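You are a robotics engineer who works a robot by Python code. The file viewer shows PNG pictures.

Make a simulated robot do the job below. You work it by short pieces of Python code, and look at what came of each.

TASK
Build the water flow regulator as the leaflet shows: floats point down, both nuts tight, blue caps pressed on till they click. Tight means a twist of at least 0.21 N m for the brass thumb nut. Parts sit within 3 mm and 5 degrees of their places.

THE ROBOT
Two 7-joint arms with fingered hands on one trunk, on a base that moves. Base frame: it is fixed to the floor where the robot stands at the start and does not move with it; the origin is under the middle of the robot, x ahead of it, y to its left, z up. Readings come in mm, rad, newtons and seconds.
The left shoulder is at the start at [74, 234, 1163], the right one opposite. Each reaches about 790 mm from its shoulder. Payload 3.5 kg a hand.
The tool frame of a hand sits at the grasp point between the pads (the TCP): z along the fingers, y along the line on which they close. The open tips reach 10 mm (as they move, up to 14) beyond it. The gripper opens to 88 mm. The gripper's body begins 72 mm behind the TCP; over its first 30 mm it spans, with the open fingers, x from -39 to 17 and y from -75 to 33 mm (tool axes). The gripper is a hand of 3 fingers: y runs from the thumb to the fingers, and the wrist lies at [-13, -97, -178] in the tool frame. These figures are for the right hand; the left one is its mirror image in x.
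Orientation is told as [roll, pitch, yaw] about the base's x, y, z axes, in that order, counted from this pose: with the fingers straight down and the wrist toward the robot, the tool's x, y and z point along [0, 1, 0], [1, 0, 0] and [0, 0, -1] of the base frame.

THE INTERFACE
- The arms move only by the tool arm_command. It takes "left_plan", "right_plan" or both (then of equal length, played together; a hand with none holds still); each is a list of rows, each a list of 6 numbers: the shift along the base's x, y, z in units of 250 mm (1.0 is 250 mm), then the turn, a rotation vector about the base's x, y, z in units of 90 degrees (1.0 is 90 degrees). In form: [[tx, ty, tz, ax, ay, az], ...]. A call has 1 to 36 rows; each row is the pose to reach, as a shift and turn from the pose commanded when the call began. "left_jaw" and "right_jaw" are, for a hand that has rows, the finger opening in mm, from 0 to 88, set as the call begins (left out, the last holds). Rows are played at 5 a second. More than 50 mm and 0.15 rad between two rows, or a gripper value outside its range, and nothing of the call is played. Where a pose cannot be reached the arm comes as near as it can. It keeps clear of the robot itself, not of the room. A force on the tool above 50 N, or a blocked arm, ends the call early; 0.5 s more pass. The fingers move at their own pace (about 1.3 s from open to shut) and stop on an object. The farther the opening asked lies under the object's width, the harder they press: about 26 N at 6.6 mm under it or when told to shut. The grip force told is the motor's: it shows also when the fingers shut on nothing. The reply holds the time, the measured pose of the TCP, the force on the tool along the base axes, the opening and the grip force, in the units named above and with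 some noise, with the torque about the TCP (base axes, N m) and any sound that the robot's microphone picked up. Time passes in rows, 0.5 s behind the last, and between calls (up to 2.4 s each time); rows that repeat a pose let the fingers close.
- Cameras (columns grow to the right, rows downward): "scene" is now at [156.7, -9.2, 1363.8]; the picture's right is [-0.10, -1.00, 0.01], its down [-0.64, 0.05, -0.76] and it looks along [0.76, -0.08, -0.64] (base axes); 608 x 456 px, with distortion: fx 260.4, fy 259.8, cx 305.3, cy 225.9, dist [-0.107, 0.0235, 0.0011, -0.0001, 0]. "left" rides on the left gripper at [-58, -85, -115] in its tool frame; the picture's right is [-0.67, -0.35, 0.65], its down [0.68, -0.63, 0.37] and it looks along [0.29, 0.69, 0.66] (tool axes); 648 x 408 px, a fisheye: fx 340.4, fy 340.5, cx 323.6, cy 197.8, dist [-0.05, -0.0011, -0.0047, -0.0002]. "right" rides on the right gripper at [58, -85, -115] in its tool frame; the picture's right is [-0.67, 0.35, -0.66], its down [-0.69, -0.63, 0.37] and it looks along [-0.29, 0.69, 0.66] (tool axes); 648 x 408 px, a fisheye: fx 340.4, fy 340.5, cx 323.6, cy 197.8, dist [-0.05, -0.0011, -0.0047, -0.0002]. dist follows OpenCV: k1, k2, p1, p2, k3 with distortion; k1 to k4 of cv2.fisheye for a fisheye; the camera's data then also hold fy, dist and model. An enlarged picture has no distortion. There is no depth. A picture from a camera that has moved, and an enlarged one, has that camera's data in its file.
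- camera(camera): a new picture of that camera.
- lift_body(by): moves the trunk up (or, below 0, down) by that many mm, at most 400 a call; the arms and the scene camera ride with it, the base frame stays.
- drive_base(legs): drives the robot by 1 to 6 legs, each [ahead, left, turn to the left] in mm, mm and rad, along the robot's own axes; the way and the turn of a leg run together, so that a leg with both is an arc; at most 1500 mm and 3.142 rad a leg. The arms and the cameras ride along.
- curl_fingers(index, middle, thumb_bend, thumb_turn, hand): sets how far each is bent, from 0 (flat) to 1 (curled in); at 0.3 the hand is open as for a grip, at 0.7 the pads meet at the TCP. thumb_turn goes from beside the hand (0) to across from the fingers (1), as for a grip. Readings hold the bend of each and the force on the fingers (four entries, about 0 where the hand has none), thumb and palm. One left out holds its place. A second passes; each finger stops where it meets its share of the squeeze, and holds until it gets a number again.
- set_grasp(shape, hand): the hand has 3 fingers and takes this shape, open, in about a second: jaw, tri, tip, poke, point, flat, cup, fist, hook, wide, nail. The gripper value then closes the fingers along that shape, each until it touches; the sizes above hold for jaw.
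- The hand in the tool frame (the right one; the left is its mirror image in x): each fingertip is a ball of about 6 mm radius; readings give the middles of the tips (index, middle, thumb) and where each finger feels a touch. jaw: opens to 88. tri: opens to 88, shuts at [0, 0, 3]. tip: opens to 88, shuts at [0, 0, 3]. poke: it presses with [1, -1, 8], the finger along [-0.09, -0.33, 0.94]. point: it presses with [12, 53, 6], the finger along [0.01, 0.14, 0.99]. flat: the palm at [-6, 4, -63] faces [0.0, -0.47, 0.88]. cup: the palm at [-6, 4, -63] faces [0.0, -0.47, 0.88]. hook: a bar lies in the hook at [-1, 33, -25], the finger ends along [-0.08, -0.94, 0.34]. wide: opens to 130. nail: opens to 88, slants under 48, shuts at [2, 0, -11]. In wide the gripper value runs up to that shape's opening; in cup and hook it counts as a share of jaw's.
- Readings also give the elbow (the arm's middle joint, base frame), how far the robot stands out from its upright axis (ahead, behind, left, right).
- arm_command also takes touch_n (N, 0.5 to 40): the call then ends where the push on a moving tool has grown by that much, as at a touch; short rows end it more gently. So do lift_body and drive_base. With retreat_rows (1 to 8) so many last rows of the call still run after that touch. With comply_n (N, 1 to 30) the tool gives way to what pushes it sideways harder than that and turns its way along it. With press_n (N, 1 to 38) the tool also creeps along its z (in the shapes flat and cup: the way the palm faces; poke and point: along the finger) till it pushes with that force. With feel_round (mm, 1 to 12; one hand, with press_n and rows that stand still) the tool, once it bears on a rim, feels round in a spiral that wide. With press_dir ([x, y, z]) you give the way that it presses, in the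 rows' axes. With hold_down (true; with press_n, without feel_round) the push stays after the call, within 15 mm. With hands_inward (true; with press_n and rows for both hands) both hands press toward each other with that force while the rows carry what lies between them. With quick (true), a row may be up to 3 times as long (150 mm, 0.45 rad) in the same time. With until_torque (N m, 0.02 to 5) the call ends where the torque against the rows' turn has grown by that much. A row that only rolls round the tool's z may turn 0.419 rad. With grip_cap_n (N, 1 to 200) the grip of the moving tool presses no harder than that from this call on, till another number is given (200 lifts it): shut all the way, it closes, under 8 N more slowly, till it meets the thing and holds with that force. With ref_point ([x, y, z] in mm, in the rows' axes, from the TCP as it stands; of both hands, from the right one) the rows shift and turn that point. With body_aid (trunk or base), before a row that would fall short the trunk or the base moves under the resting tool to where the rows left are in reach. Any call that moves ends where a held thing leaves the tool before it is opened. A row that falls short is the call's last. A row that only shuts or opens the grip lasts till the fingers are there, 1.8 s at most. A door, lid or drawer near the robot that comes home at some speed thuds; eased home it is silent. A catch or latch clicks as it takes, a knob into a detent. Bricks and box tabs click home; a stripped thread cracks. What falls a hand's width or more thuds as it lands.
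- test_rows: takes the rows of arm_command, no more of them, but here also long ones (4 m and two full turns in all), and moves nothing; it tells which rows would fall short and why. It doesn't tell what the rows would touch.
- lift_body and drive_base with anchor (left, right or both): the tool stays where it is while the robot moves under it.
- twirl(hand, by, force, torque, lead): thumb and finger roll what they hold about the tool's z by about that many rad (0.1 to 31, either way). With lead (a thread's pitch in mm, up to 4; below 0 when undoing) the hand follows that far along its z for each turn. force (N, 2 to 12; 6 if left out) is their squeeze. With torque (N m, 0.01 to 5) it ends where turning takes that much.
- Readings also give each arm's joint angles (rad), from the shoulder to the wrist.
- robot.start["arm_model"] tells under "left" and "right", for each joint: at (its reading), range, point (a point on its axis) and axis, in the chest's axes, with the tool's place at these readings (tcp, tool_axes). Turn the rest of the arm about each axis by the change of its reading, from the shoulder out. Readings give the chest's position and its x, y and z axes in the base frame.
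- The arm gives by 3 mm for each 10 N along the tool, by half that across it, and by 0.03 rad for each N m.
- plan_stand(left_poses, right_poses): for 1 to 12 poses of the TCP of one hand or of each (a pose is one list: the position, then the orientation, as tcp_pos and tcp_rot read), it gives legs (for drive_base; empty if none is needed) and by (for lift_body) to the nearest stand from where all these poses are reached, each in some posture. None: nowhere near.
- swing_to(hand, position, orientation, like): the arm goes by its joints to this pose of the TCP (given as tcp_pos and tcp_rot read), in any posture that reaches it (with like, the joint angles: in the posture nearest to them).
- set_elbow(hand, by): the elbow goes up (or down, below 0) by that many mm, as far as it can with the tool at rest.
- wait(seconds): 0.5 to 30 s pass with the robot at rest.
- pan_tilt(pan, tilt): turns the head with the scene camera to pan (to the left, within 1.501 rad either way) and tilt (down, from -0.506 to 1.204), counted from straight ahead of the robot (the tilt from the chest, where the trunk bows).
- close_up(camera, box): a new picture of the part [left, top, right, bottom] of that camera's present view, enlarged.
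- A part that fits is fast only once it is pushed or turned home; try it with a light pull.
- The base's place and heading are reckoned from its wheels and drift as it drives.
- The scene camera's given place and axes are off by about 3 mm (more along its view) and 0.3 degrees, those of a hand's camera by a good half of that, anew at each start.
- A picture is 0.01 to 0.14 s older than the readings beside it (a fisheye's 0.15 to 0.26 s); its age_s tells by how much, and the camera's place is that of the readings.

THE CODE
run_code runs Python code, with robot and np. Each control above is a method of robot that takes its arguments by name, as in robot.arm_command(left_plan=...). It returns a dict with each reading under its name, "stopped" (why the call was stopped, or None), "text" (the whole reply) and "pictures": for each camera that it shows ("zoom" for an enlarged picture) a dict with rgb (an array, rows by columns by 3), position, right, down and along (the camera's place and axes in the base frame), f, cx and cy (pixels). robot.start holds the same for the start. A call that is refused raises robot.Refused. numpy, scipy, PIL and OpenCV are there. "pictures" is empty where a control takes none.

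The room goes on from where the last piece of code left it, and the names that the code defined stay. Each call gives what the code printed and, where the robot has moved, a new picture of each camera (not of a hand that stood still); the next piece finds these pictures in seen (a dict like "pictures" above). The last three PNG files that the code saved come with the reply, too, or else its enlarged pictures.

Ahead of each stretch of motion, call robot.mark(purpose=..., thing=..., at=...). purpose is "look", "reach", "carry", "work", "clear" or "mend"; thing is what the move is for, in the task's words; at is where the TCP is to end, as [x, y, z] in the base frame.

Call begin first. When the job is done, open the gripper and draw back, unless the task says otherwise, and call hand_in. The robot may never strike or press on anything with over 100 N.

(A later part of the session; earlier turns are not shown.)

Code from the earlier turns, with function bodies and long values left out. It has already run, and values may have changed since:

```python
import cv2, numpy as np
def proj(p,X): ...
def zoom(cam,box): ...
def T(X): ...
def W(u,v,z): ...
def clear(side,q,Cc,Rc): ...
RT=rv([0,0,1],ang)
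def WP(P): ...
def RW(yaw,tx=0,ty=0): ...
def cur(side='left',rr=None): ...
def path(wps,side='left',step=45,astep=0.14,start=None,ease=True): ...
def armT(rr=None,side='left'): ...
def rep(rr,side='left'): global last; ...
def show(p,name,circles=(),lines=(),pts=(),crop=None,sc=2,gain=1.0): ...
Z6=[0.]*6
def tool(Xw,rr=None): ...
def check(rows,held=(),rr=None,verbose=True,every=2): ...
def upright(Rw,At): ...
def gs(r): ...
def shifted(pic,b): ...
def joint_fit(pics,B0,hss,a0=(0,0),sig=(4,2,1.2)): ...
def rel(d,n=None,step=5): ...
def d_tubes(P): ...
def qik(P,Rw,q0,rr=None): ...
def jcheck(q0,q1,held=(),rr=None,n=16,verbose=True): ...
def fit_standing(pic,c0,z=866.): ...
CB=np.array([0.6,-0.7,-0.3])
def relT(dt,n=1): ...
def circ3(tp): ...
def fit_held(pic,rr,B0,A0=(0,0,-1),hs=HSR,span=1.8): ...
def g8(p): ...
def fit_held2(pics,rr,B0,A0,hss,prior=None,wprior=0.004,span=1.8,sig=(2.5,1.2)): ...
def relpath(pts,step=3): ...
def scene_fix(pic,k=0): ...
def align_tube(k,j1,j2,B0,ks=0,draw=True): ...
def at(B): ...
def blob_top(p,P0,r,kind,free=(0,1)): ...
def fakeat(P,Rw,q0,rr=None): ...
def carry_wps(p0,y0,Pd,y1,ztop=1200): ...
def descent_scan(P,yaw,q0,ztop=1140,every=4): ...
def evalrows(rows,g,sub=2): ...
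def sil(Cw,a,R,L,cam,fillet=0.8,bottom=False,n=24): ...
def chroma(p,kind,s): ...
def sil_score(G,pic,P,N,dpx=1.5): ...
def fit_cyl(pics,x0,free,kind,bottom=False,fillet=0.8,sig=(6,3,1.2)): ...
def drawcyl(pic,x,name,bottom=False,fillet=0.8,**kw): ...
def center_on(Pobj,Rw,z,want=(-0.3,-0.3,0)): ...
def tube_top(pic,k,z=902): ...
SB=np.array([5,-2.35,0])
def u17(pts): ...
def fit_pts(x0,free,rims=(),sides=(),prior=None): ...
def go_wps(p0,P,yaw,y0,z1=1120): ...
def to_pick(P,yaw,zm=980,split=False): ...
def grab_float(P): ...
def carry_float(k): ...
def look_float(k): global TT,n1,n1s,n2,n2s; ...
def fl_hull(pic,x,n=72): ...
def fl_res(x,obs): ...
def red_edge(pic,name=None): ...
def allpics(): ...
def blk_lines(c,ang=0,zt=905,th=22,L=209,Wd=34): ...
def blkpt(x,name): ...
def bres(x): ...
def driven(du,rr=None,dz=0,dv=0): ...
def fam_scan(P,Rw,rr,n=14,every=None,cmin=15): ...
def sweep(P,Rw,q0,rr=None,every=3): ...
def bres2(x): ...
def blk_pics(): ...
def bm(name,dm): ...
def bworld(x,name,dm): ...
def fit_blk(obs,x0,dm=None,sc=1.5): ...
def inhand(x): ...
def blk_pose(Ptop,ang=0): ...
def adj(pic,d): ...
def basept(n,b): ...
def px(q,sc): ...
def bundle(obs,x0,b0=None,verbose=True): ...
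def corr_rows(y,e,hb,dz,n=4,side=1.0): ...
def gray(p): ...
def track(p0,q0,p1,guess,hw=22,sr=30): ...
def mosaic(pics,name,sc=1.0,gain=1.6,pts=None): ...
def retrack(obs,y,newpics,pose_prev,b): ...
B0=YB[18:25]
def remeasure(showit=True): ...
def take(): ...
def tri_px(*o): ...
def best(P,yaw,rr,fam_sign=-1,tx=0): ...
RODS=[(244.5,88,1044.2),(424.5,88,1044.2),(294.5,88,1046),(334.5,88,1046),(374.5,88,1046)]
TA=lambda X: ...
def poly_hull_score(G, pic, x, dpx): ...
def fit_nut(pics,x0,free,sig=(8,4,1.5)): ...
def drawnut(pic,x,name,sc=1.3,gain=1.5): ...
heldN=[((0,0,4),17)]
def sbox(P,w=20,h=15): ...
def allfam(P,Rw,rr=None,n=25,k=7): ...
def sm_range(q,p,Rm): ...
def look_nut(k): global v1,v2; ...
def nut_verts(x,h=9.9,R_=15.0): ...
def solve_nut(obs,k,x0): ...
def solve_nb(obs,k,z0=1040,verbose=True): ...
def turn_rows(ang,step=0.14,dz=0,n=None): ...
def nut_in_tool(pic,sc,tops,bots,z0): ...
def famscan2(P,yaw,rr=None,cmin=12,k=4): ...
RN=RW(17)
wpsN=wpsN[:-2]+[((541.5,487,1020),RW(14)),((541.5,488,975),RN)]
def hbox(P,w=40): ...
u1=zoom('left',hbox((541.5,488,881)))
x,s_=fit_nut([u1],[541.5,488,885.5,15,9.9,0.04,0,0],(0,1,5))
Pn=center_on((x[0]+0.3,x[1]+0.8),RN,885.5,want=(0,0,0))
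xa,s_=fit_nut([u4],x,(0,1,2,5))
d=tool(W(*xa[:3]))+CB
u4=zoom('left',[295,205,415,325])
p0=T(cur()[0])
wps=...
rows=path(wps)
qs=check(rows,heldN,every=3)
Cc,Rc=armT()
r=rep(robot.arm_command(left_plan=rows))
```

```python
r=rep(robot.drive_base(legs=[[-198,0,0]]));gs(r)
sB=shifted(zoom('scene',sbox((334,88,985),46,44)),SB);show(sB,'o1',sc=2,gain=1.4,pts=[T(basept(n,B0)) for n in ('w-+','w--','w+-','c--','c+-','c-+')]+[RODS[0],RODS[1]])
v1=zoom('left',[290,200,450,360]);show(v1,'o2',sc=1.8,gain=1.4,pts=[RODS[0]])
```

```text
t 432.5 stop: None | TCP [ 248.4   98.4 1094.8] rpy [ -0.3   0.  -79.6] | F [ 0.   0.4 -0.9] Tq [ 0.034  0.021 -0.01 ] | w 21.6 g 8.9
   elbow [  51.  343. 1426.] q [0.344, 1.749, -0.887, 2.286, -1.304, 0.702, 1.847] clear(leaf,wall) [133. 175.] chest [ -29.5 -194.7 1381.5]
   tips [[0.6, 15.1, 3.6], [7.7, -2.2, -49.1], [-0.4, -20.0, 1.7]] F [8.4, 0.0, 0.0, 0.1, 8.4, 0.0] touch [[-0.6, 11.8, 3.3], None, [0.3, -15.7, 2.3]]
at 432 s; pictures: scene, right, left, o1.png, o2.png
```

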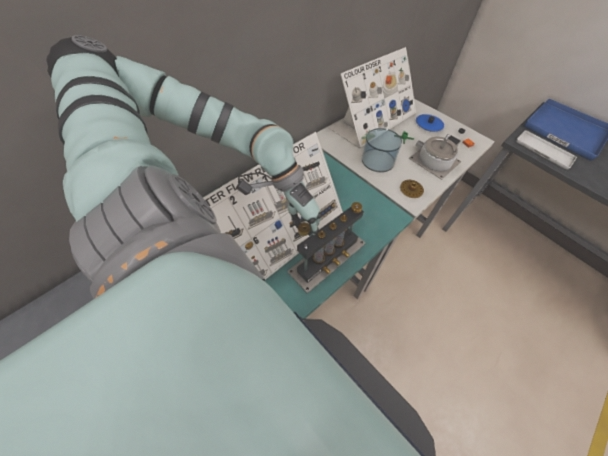

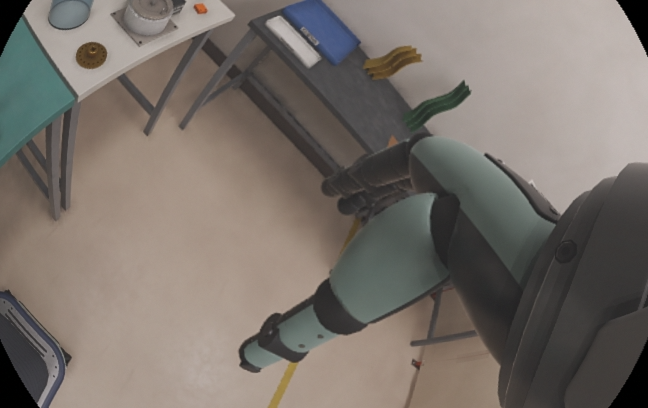

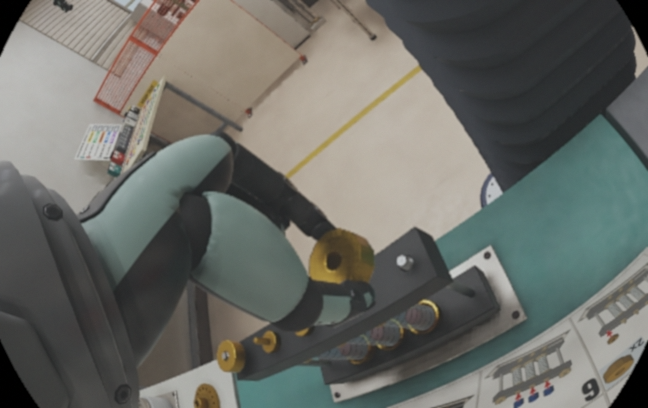

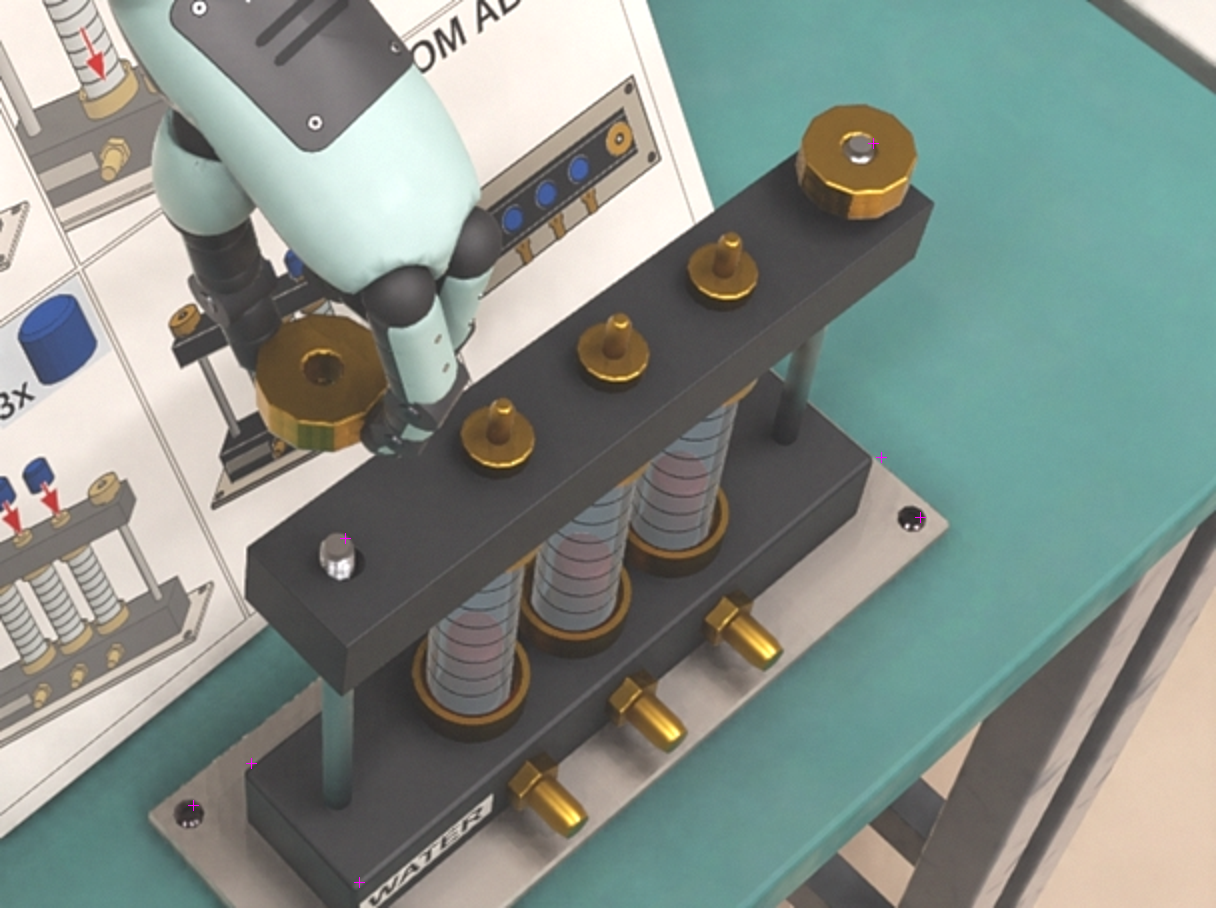

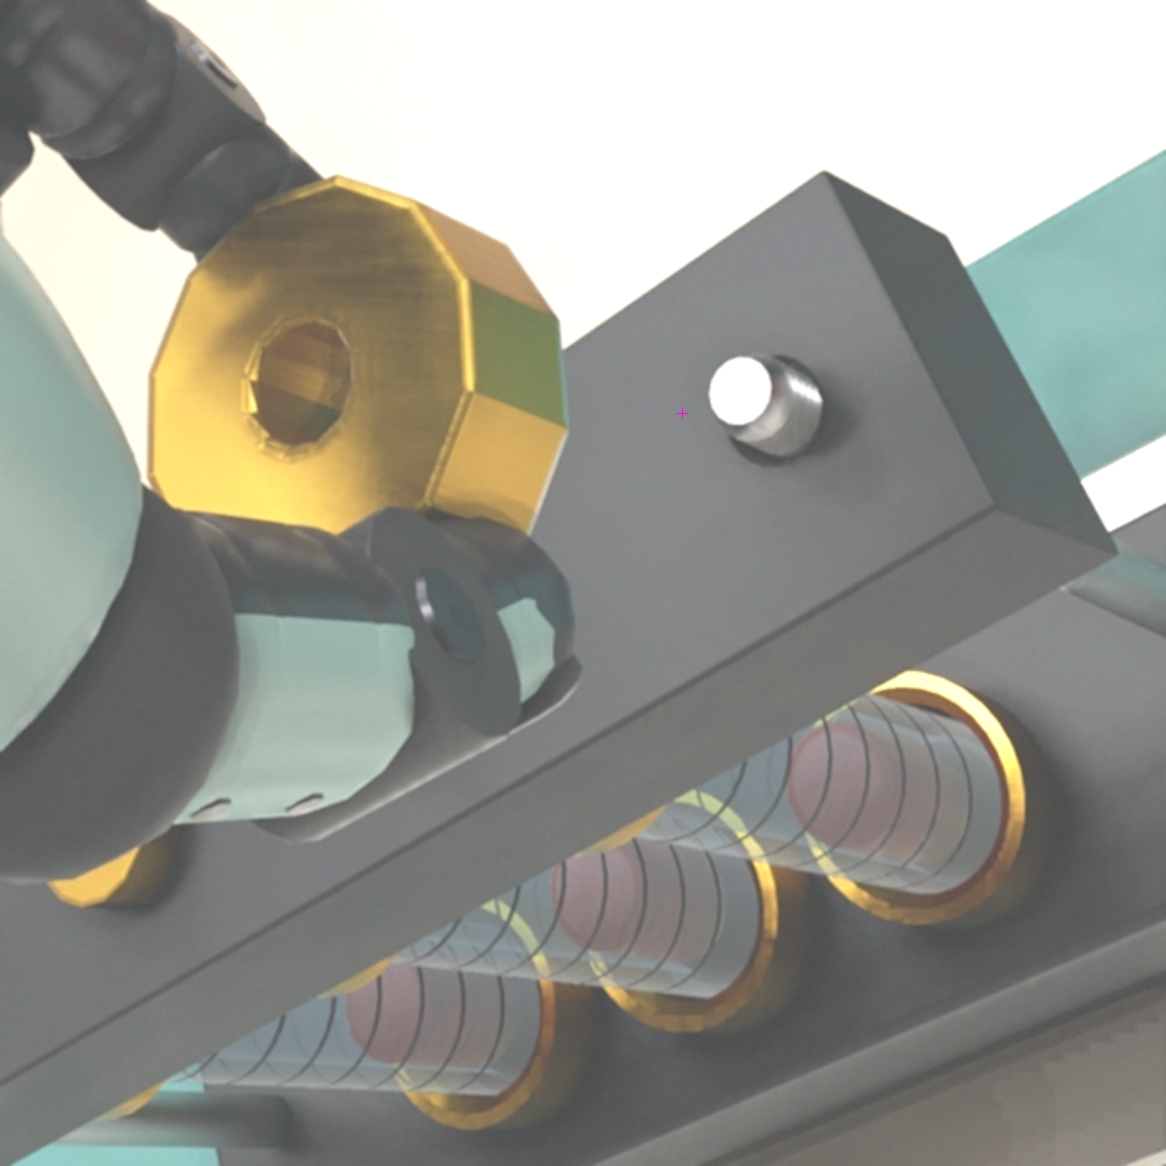

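```python
v2=shifted(zoom('scene',sbox((244.5,92,1065),18,14)),SB);show(v2,'o1',sc=2,gain=1.4)
Oh={'top':[(335,177),(415,204),(463,280),(470,394),(427,506),(252,207),(188,276),(150,376),(150,480)],'bot':[(508,246),(559,319),(568,428),(531,533)],'hole':(297,386),'rodtop':(741,391)}
Os={'hole':(322,367),'rodtop':(338,545),'rod':[(322,700),(325,800),(352,700),(351,795)]}
yn,ax=solve_nut([(v1,1.8,Oh),(sB,2,Os)],0,[248,98,1097])
print('nut top in tool',tool(WP(yn[:3]-yn[6:9])), 'axis in tool',cur()[1].T@RT@ax)
```

```text
nut top [ 250.38  100.2  1102.33] ang -1.7 lean deg (u,v) [ 2.5 -0.9] cams [ 5.1 -1.1 -0.4 -1.3 -3.8 10.4] rms 0.32
bore mouth (14 down) rel rod top [ 5.28 12.43 44.15]
nut top in tool [-2.639 -3.408 -7.953] axis in tool [ 0.034  0.024 -0.999]
at 432 s; pictures: o1.png
```

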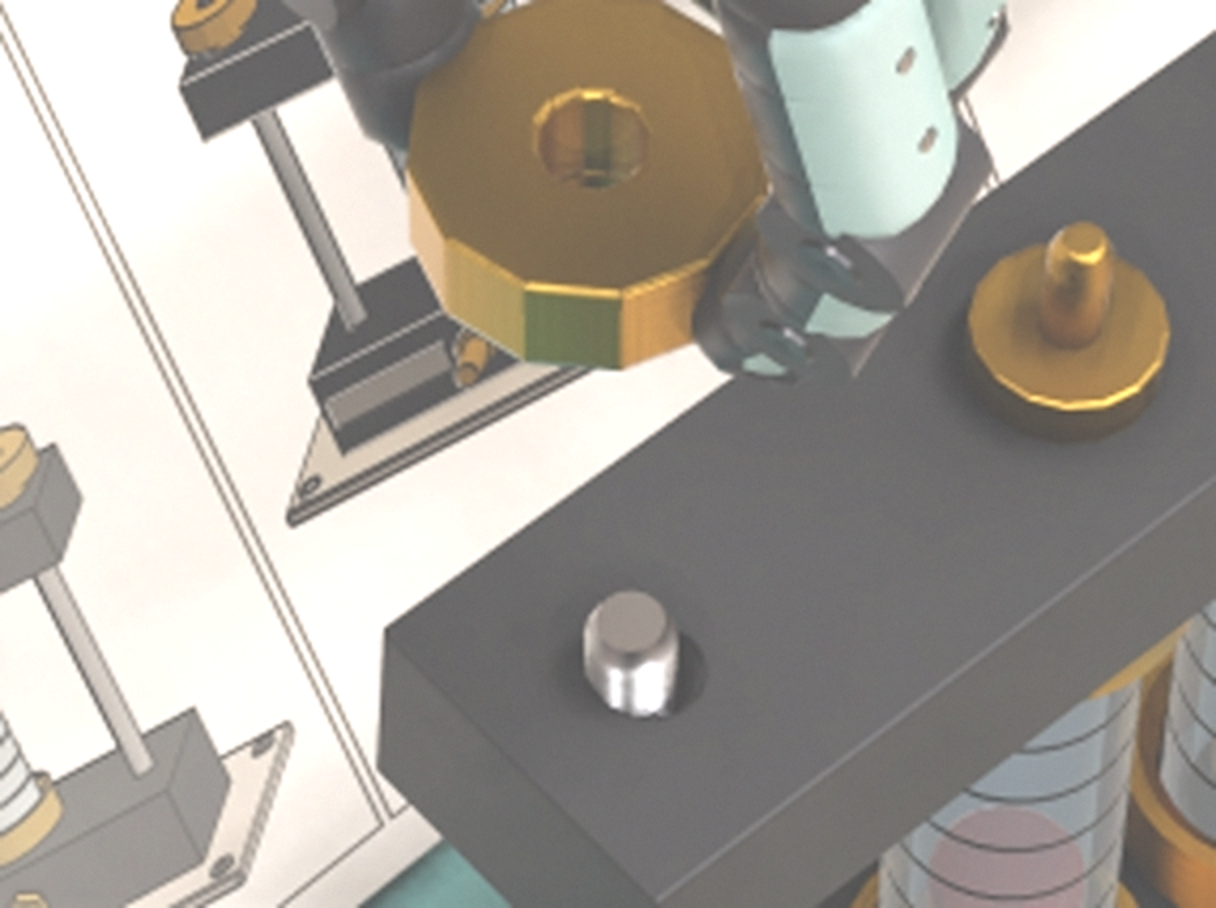

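```python
Os={'top':[(409,163),(449,238),(526,286),(622,291),(707,256),(416,91)],'bot':[(410,235),(449,314),(525,360),(620,369)],'hole':(591,137),'rodtop':(632,621)}
yn,ax=solve_nut([(v1,1.8,Oh),(v2,2,Os)],0,[248,98,1097])
print('nut top in tool',tool(WP(yn[:3]-yn[6:9])), 'axis in tool',cur()[1].T@RT@ax)
off=yn[:3]-ax*15-np.array(RODS[0]);print(off)
```

```text
nut top [ 250.76   99.43 1100.79] ang -1.5 lean deg (u,v) [1.8 0.5] cams [ 5.1 -1.5 -1.3  1.1 -2.2  6. ] rms 0.31
bore mouth (14 down) rel rod top [ 5.82 11.3  42.6 ]
nut top in tool [-2.338 -2.983 -7.252] axis in tool [ 0.027 -0.004 -1.   ]
[ 5.793 11.287 41.597]
at 432 s; pictures: none, as the robot has not moved
```

```python
rows=relpath([(-4.5,-9.5,-16),(-5.3,-10.8,-31)],step=16);rows+=[rows[-1]]
r=rep(robot.arm_command(left_plan=rows));gs(r)
look_nut(0)
```

```text
t 433.8 stop: None | TCP [ 245.6   88.8 1065.3] rpy [ -0.3   0.  -79.6] | F [-0.1 -0.3 -1. ] Tq [ 0.002 -0.022  0.01 ] | w 21.6 g 9.1
   elbow [  56.  344. 1398.] q [0.328, 1.669, -0.937, 2.278, -1.44, 0.66, 1.934] clear(leaf,wall) [122. 174.] chest [ -27.2 -195.1 1382. ]
    ["left joints allow a turn about the tool's z of: [3.491, -0.175]"]
   tips [[0.6, 15.1, 3.6], [7.7, -2.2, -49.1], [-0.4, -20.0, 1.7]] F [8.4, 0.0, 0.0, 0.0, 8.3, 0.0] touch [[-0.3, 12.2, 3.6], None, [0.0, -16.3, 2.4]]
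at 434 s; pictures: scene, left, o1.png, o2.png
```

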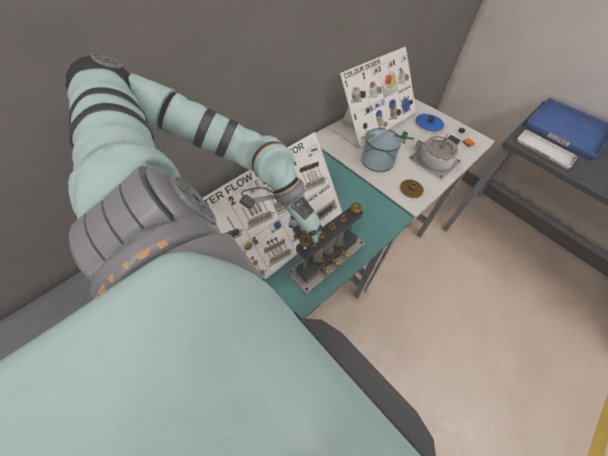

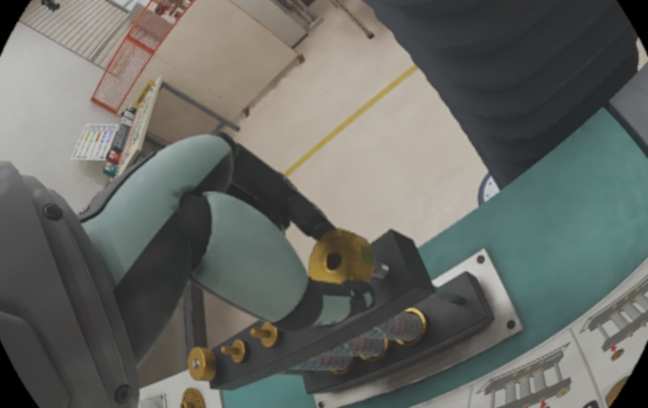

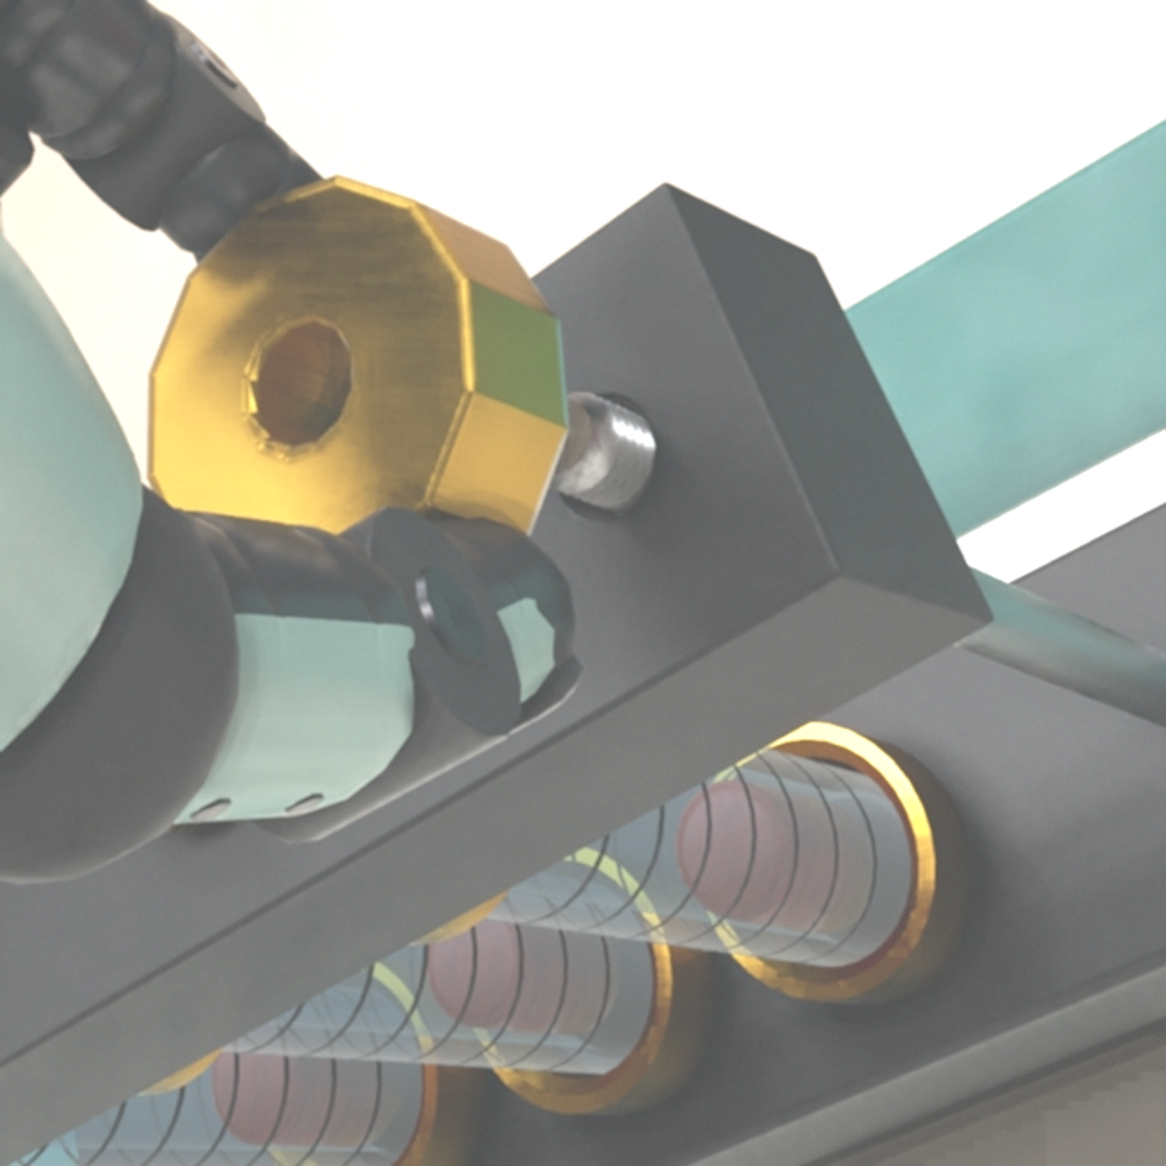

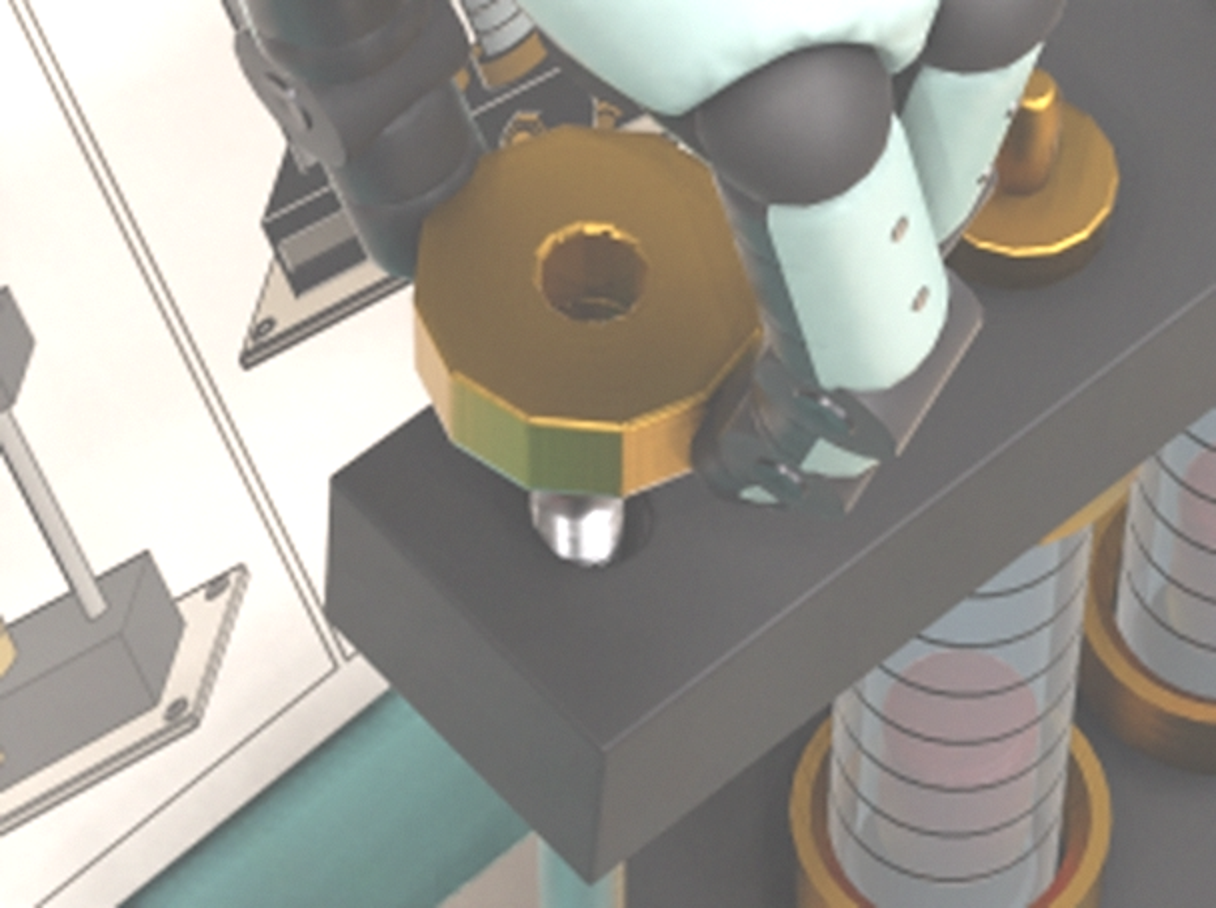

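```python
print(RODS)
print(cur())
```

```text
[(244.5, 88, 1044.2), (424.5, 88, 1044.2), (294.5, 88, 1046), (334.5, 88, 1046), (374.5, 88, 1046)]
(array([1241. , -307.7, 1065.3]), array([[ 0.934, -0.356, -0.005],
       [-0.356, -0.934,  0.002],
       [-0.005,  0.   , -1.   ]]))
at 434 s; pictures: none, as the robot has not moved
```

```python
Oh={'top':[(335,177),(415,204),(463,280),(470,394),(427,506),(252,207),(188,276),(150,376),(150,480)],'bot':[(508,246),(559,319),(568,428),(531,533)],'hole':(297,386),'rod':[(585,393),(640,415),(570,495),(620,511),(975,568),(1166,655),(960,645),(1166,722)],'rodtop':(560,432)}
Os={'top':[(415,297),(452,372),(529,419),(624,425),(707,391),(422,220)],'bot':[(416,367),(451,443),(528,490),(622,497)],'hole':(592,271),'rod':[(531,505),(622,510),(539,840),(626,860)],'rodtop':(578,470)}
y,ax=solve_nut([(v1,1.8,Oh),(v2,2,Os)],0,[245,88,1070])
Oh2={k:v for k,v in Oh.items() if k!='rodtop'};Os2={k:v for k,v in Os.items() if k!='rodtop'}
y2,ax2=solve_nut([(v1,1.8,Oh2),(v2,2,Os2)],0,[245,88,1070])
show(v1,'o1',sc=1.8,gain=1.4);show(v2,'o2',sc=2,gain=1.4)
```

```text
nut top [ 247.8    89.75 1071.62] ang 28.3 lean deg (u,v) [1.8 1.1] cams [ 3.9  0.6 -1.3  3.8  1.8 -2.2] rms 0.29
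bore mouth (14 down) rel rod top [ 2.87  1.48 13.43]
nut top [ 247.79   89.83 1073.86] ang 28.3 lean deg (u,v) [1.8 1.2] cams [ 3.7  0.8  1.1  4.3  2.4 -1.1] rms 0.28
bore mouth (14 down) rel rod top [ 2.85  1.53 15.67]
at 434 s; pictures: o1.png, o2.png
```

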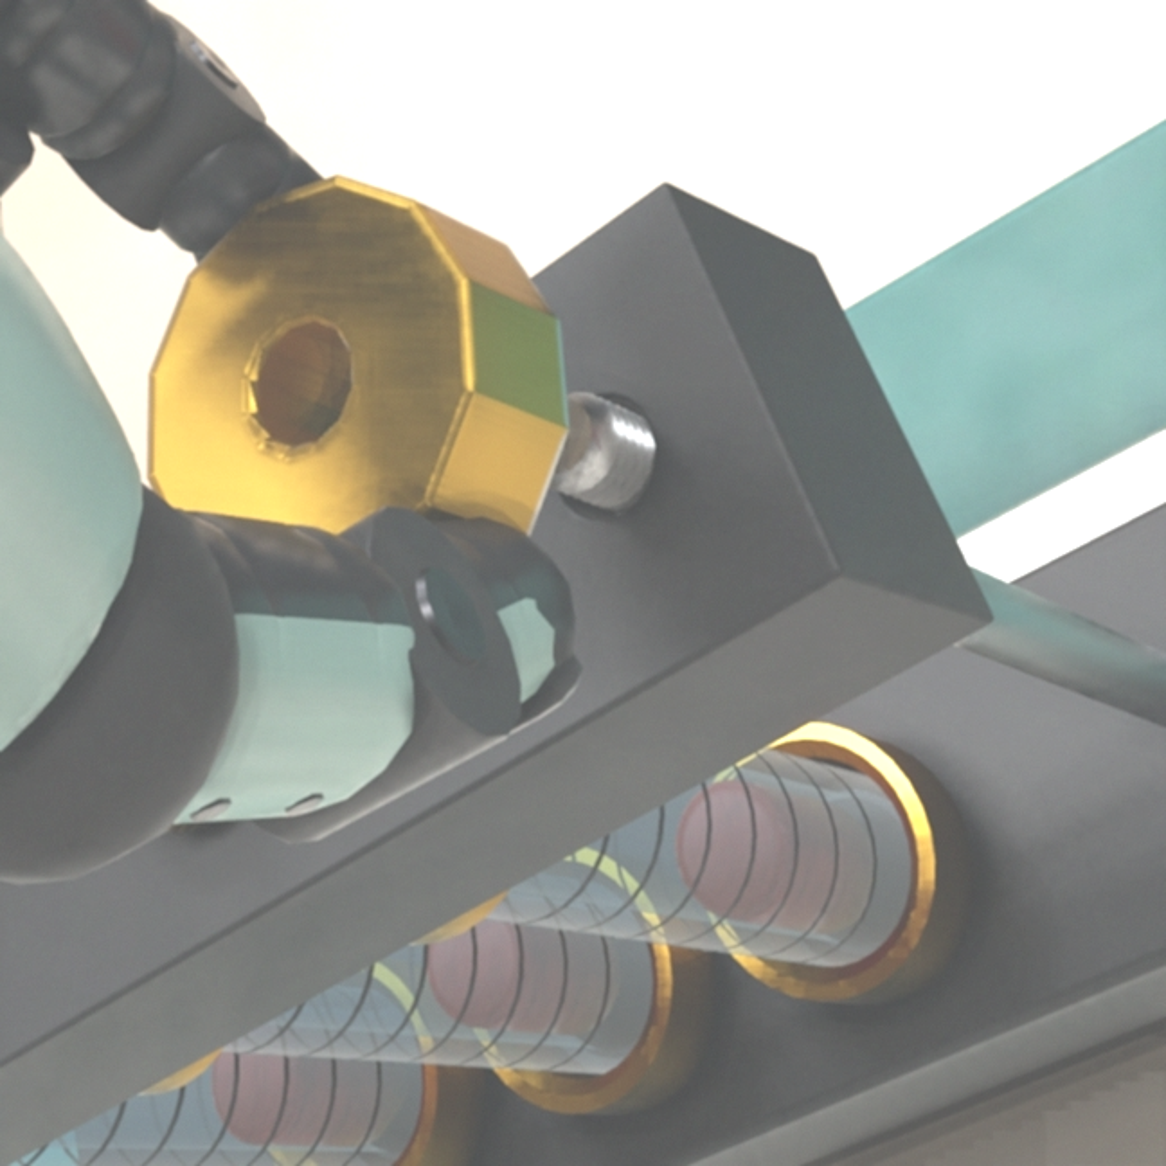

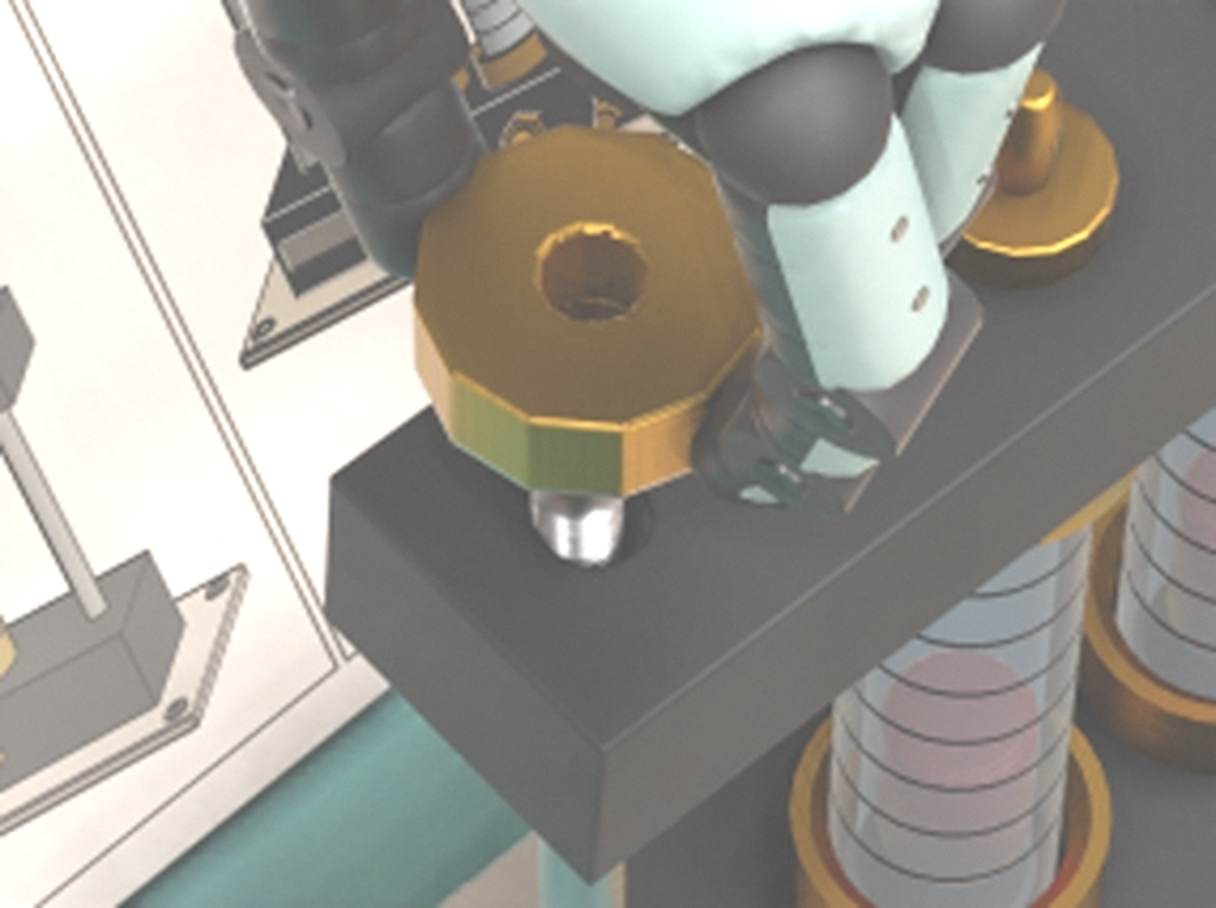

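```python
p0=T(cur()[0]);tgt=p0+[-2.9,-1.5,-9.0]
robot.mark(purpose='carry',thing='brass thumb nut',at=[float(a) for a in WP(tgt)])
r=rep(robot.arm_command(left_plan=rel([-2.9,-1.5,-9.0],n=3)))
gs(r)
look_nut(0)
```

```text
t 434.8 stop: None | TCP [ 242.8   87.1 1055.2] rpy [ -0.3   0.1 -79.8] | F [-0.1 -0.1 -0.8] Tq [ 0.015  0.033 -0.02 ] | w 21.6 g 8.4
   elbow [  57.  344. 1390.] q [0.321, 1.642, -0.955, 2.271, -1.478, 0.648, 1.957] clear(leaf,wall) [117. 174.] chest [ -27. -195. 1382.]
    ["left joints allow a turn about the tool's z of: [3.665, -0.175]"]
   tips [[0.6, 15.1, 3.6], [7.7, -2.2, -49.1], [-0.4, -20.0, 1.7]] F [8.4, 0.0, 0.1, 0.1, 8.5, 0.0] touch [[-0.1, 11.7, 3.0], None, [-0.8, -16.3, 2.1]]
at 435 s; pictures: scene, left, o1.png, o2.png
```

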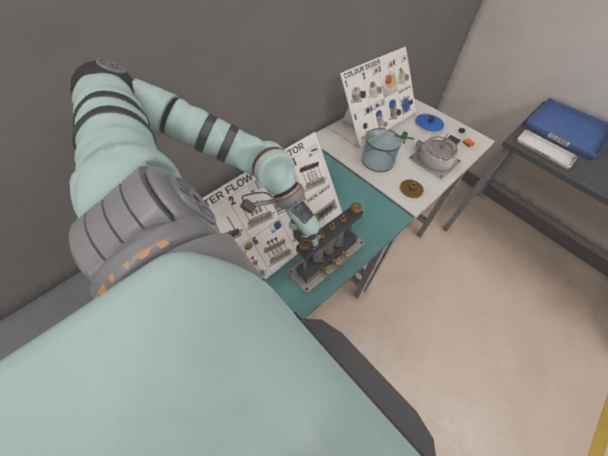

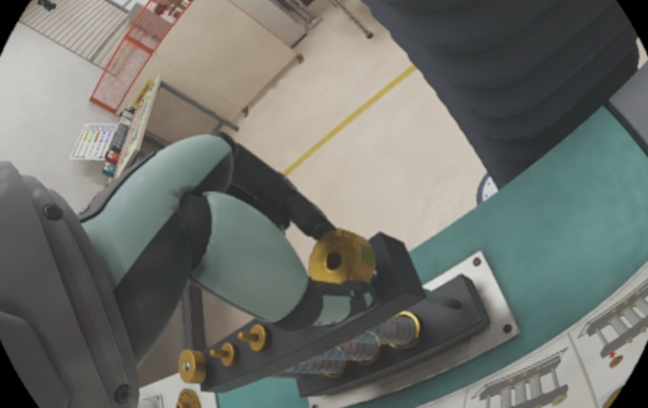

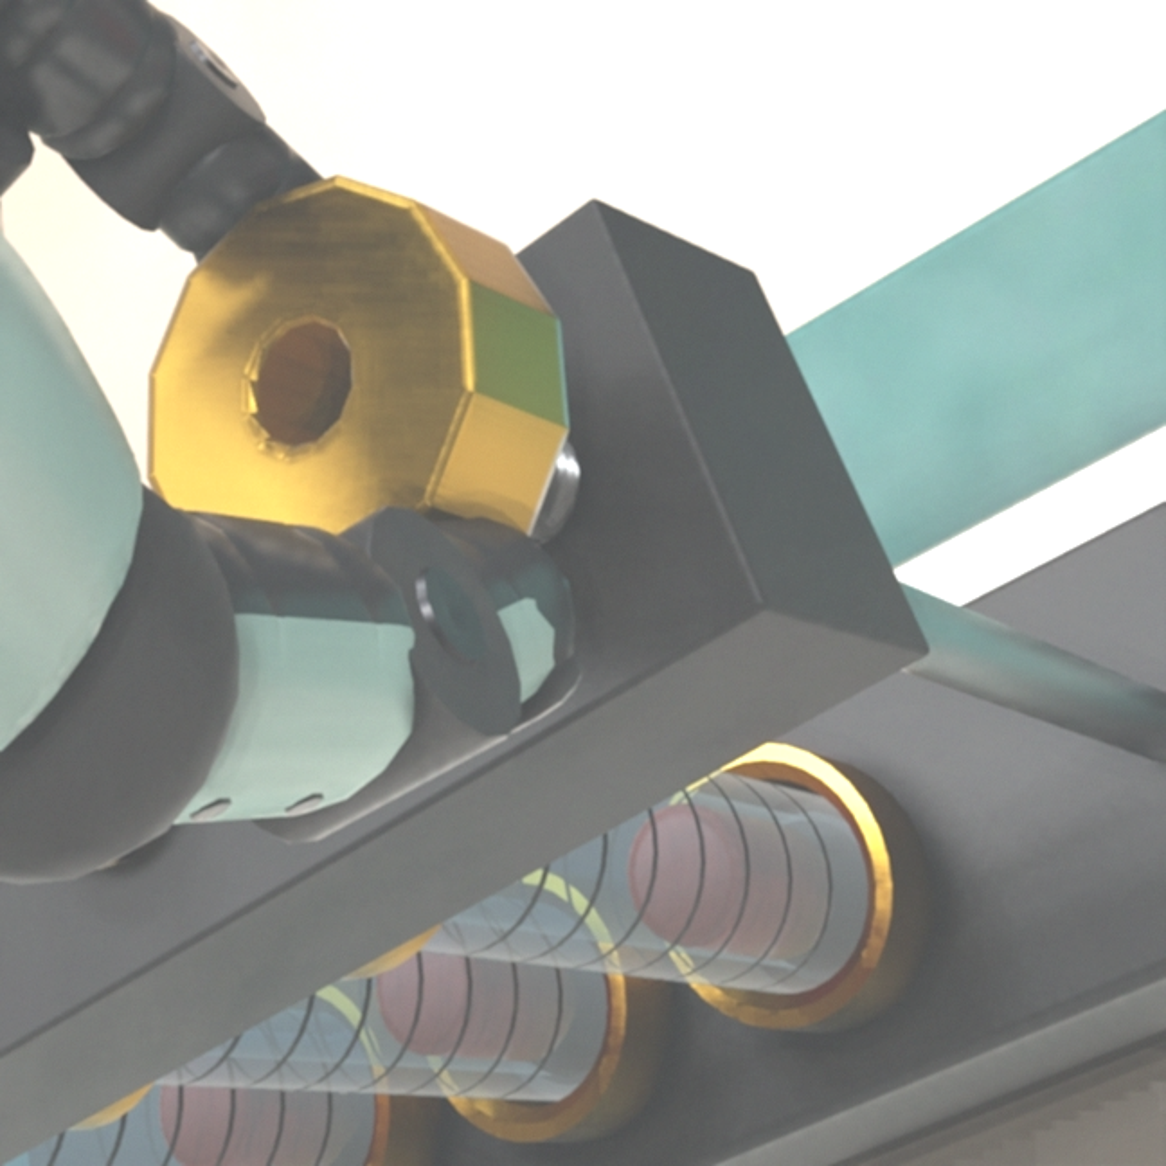

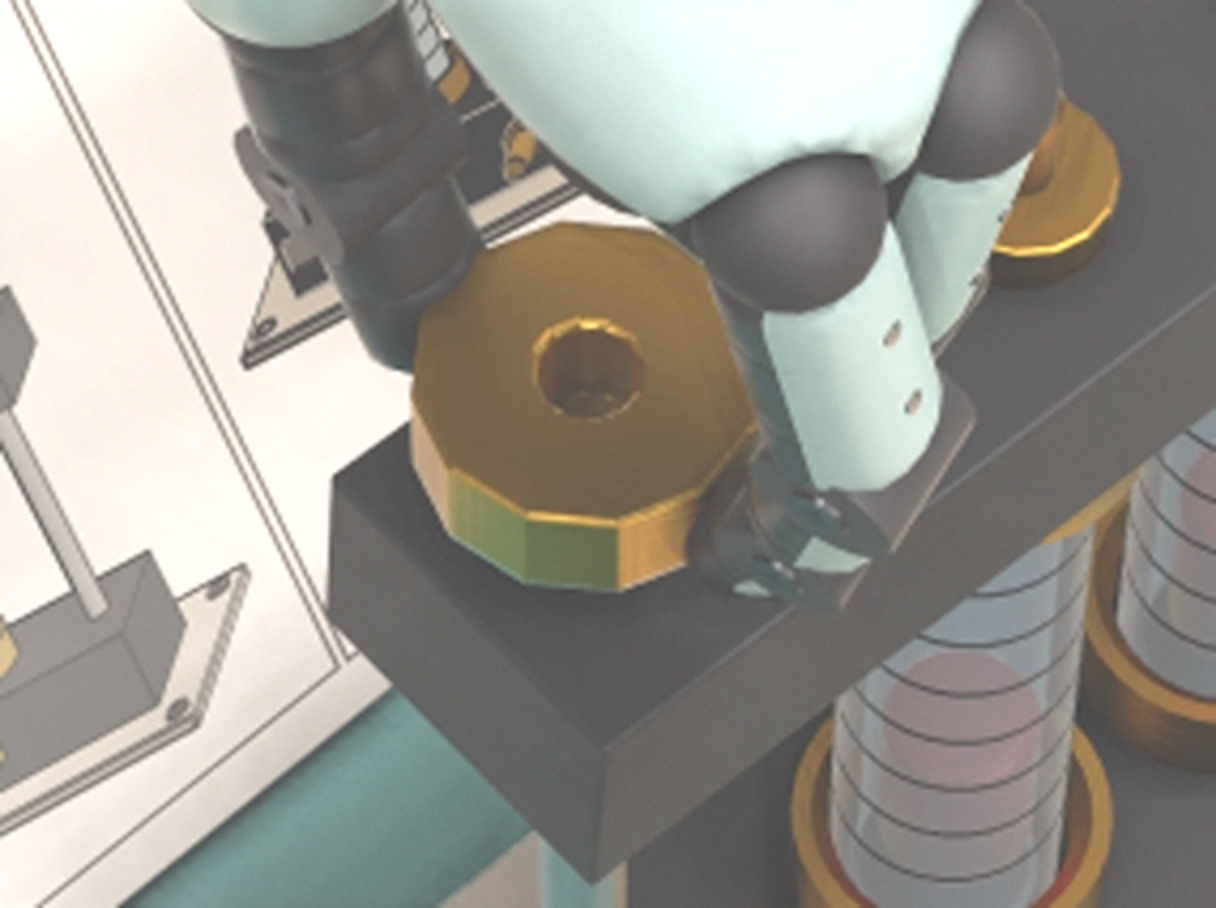

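```python
Oh={'top':[(335,177),(415,204),(463,280),(470,394),(427,506),(252,207),(188,276),(150,376),(150,480)],'bot':[(508,246),(559,319),(568,428),(531,533)],'hole':(297,386),'rod':[(905,587),(1166,693),(905,670),(1166,765)]}
Os={'top':[(412,397),(450,468),(526,514),(619,521),(700,487),(421,318)],'bot':[(413,462),(448,536),(526,583),(619,590)],'hole':(588,370),'rod':[(531,505),(622,510),(539,840),(626,860)],'rodtop':(578,470)}
y,ax=solve_nut([(v1,1.8,Oh),(v2,2,Os)],0,[245,88,1060])
```

```text
nut top [ 244.77   86.81 1061.95] ang -1.6 lean deg (u,v) [1.9 1.2] cams [ 3.1 -0.2 -1.8  2.7  0.5 -0.6] rms 0.27
bore mouth (14 down) rel rod top [-0.18 -1.49  3.76]
at 435 s; pictures: none, as the robot has not moved
```

```python
from PIL import Image, ImageDraw
for nm,p in (('hand',v1),('scene',v2)):
    d=T(p['position']);print(nm,d.round(1),'dir to rod',((np.array([241,88,0])-d)[:2]/np.linalg.norm((np.array([241,88,0])-d)[:2])).round(2))
```

```text
hand [ 171.   157.8 1173.4] dir to rod [ 0.71 -0.71]
scene [  45.  -143.3 1581.4] dir to rod [0.65 0.76]
at 435 s; pictures: none, as the robot has not moved
```

```python
p0=T(cur()[0])
robot.mark(purpose='carry',thing='brass thumb nut',at=[float(a) for a in WP(p0+[0,0.8,-16])])
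rows=[[float(a) for a in np.r_[RT@np.array([0,0.8,-dz])/250,0,0,0]] for dz in (1.5,3,5,7,9,11,13,14.5,16)]
r=rep(robot.arm_command(left_plan=rows,touch_n=4))
gs(r)
look_nut(0)
```

```text
t 436.2 stop: stopped in row 5 (left hand): the force on the tool changed by as much as was asked; the commanded pose now lies on the row's line, as far along as the tool got | TCP [ 241.9   87.  1052.7] rpy [ -0.3   0.1 -79.8] | F [ 0.5  1.5 -0.4] Tq [0.012 0.019 0.03 ] | w 20.5 g 9.8
   elbow [  55.  344. 1392.] q [0.318, 1.634, -0.958, 2.26, -1.485, 0.646, 1.953] clear(leaf,wall) [114. 174.] chest [ -26.8 -194.9 1382. ]
    ["left joints allow a turn about the tool's z of: [3.665, -0.175]", "stopped in row 5 (left hand): the force on the tool changed by as much as was asked; the commanded pose now lies on the row's line, as far along as the tool got"]
   tips [[-0.1, 15.4, 4.1], [7.7, -2.2, -49.1], [-0.4, -20.0, 1.7]] F [8.1, 0.0, 0.1, 0.1, 8.7, 0.0] touch [[0.3, 12.1, 4.0], None, [0.3, -15.0, 2.8]]
at 436 s; pictures: scene, left, o1.png, o2.png
```

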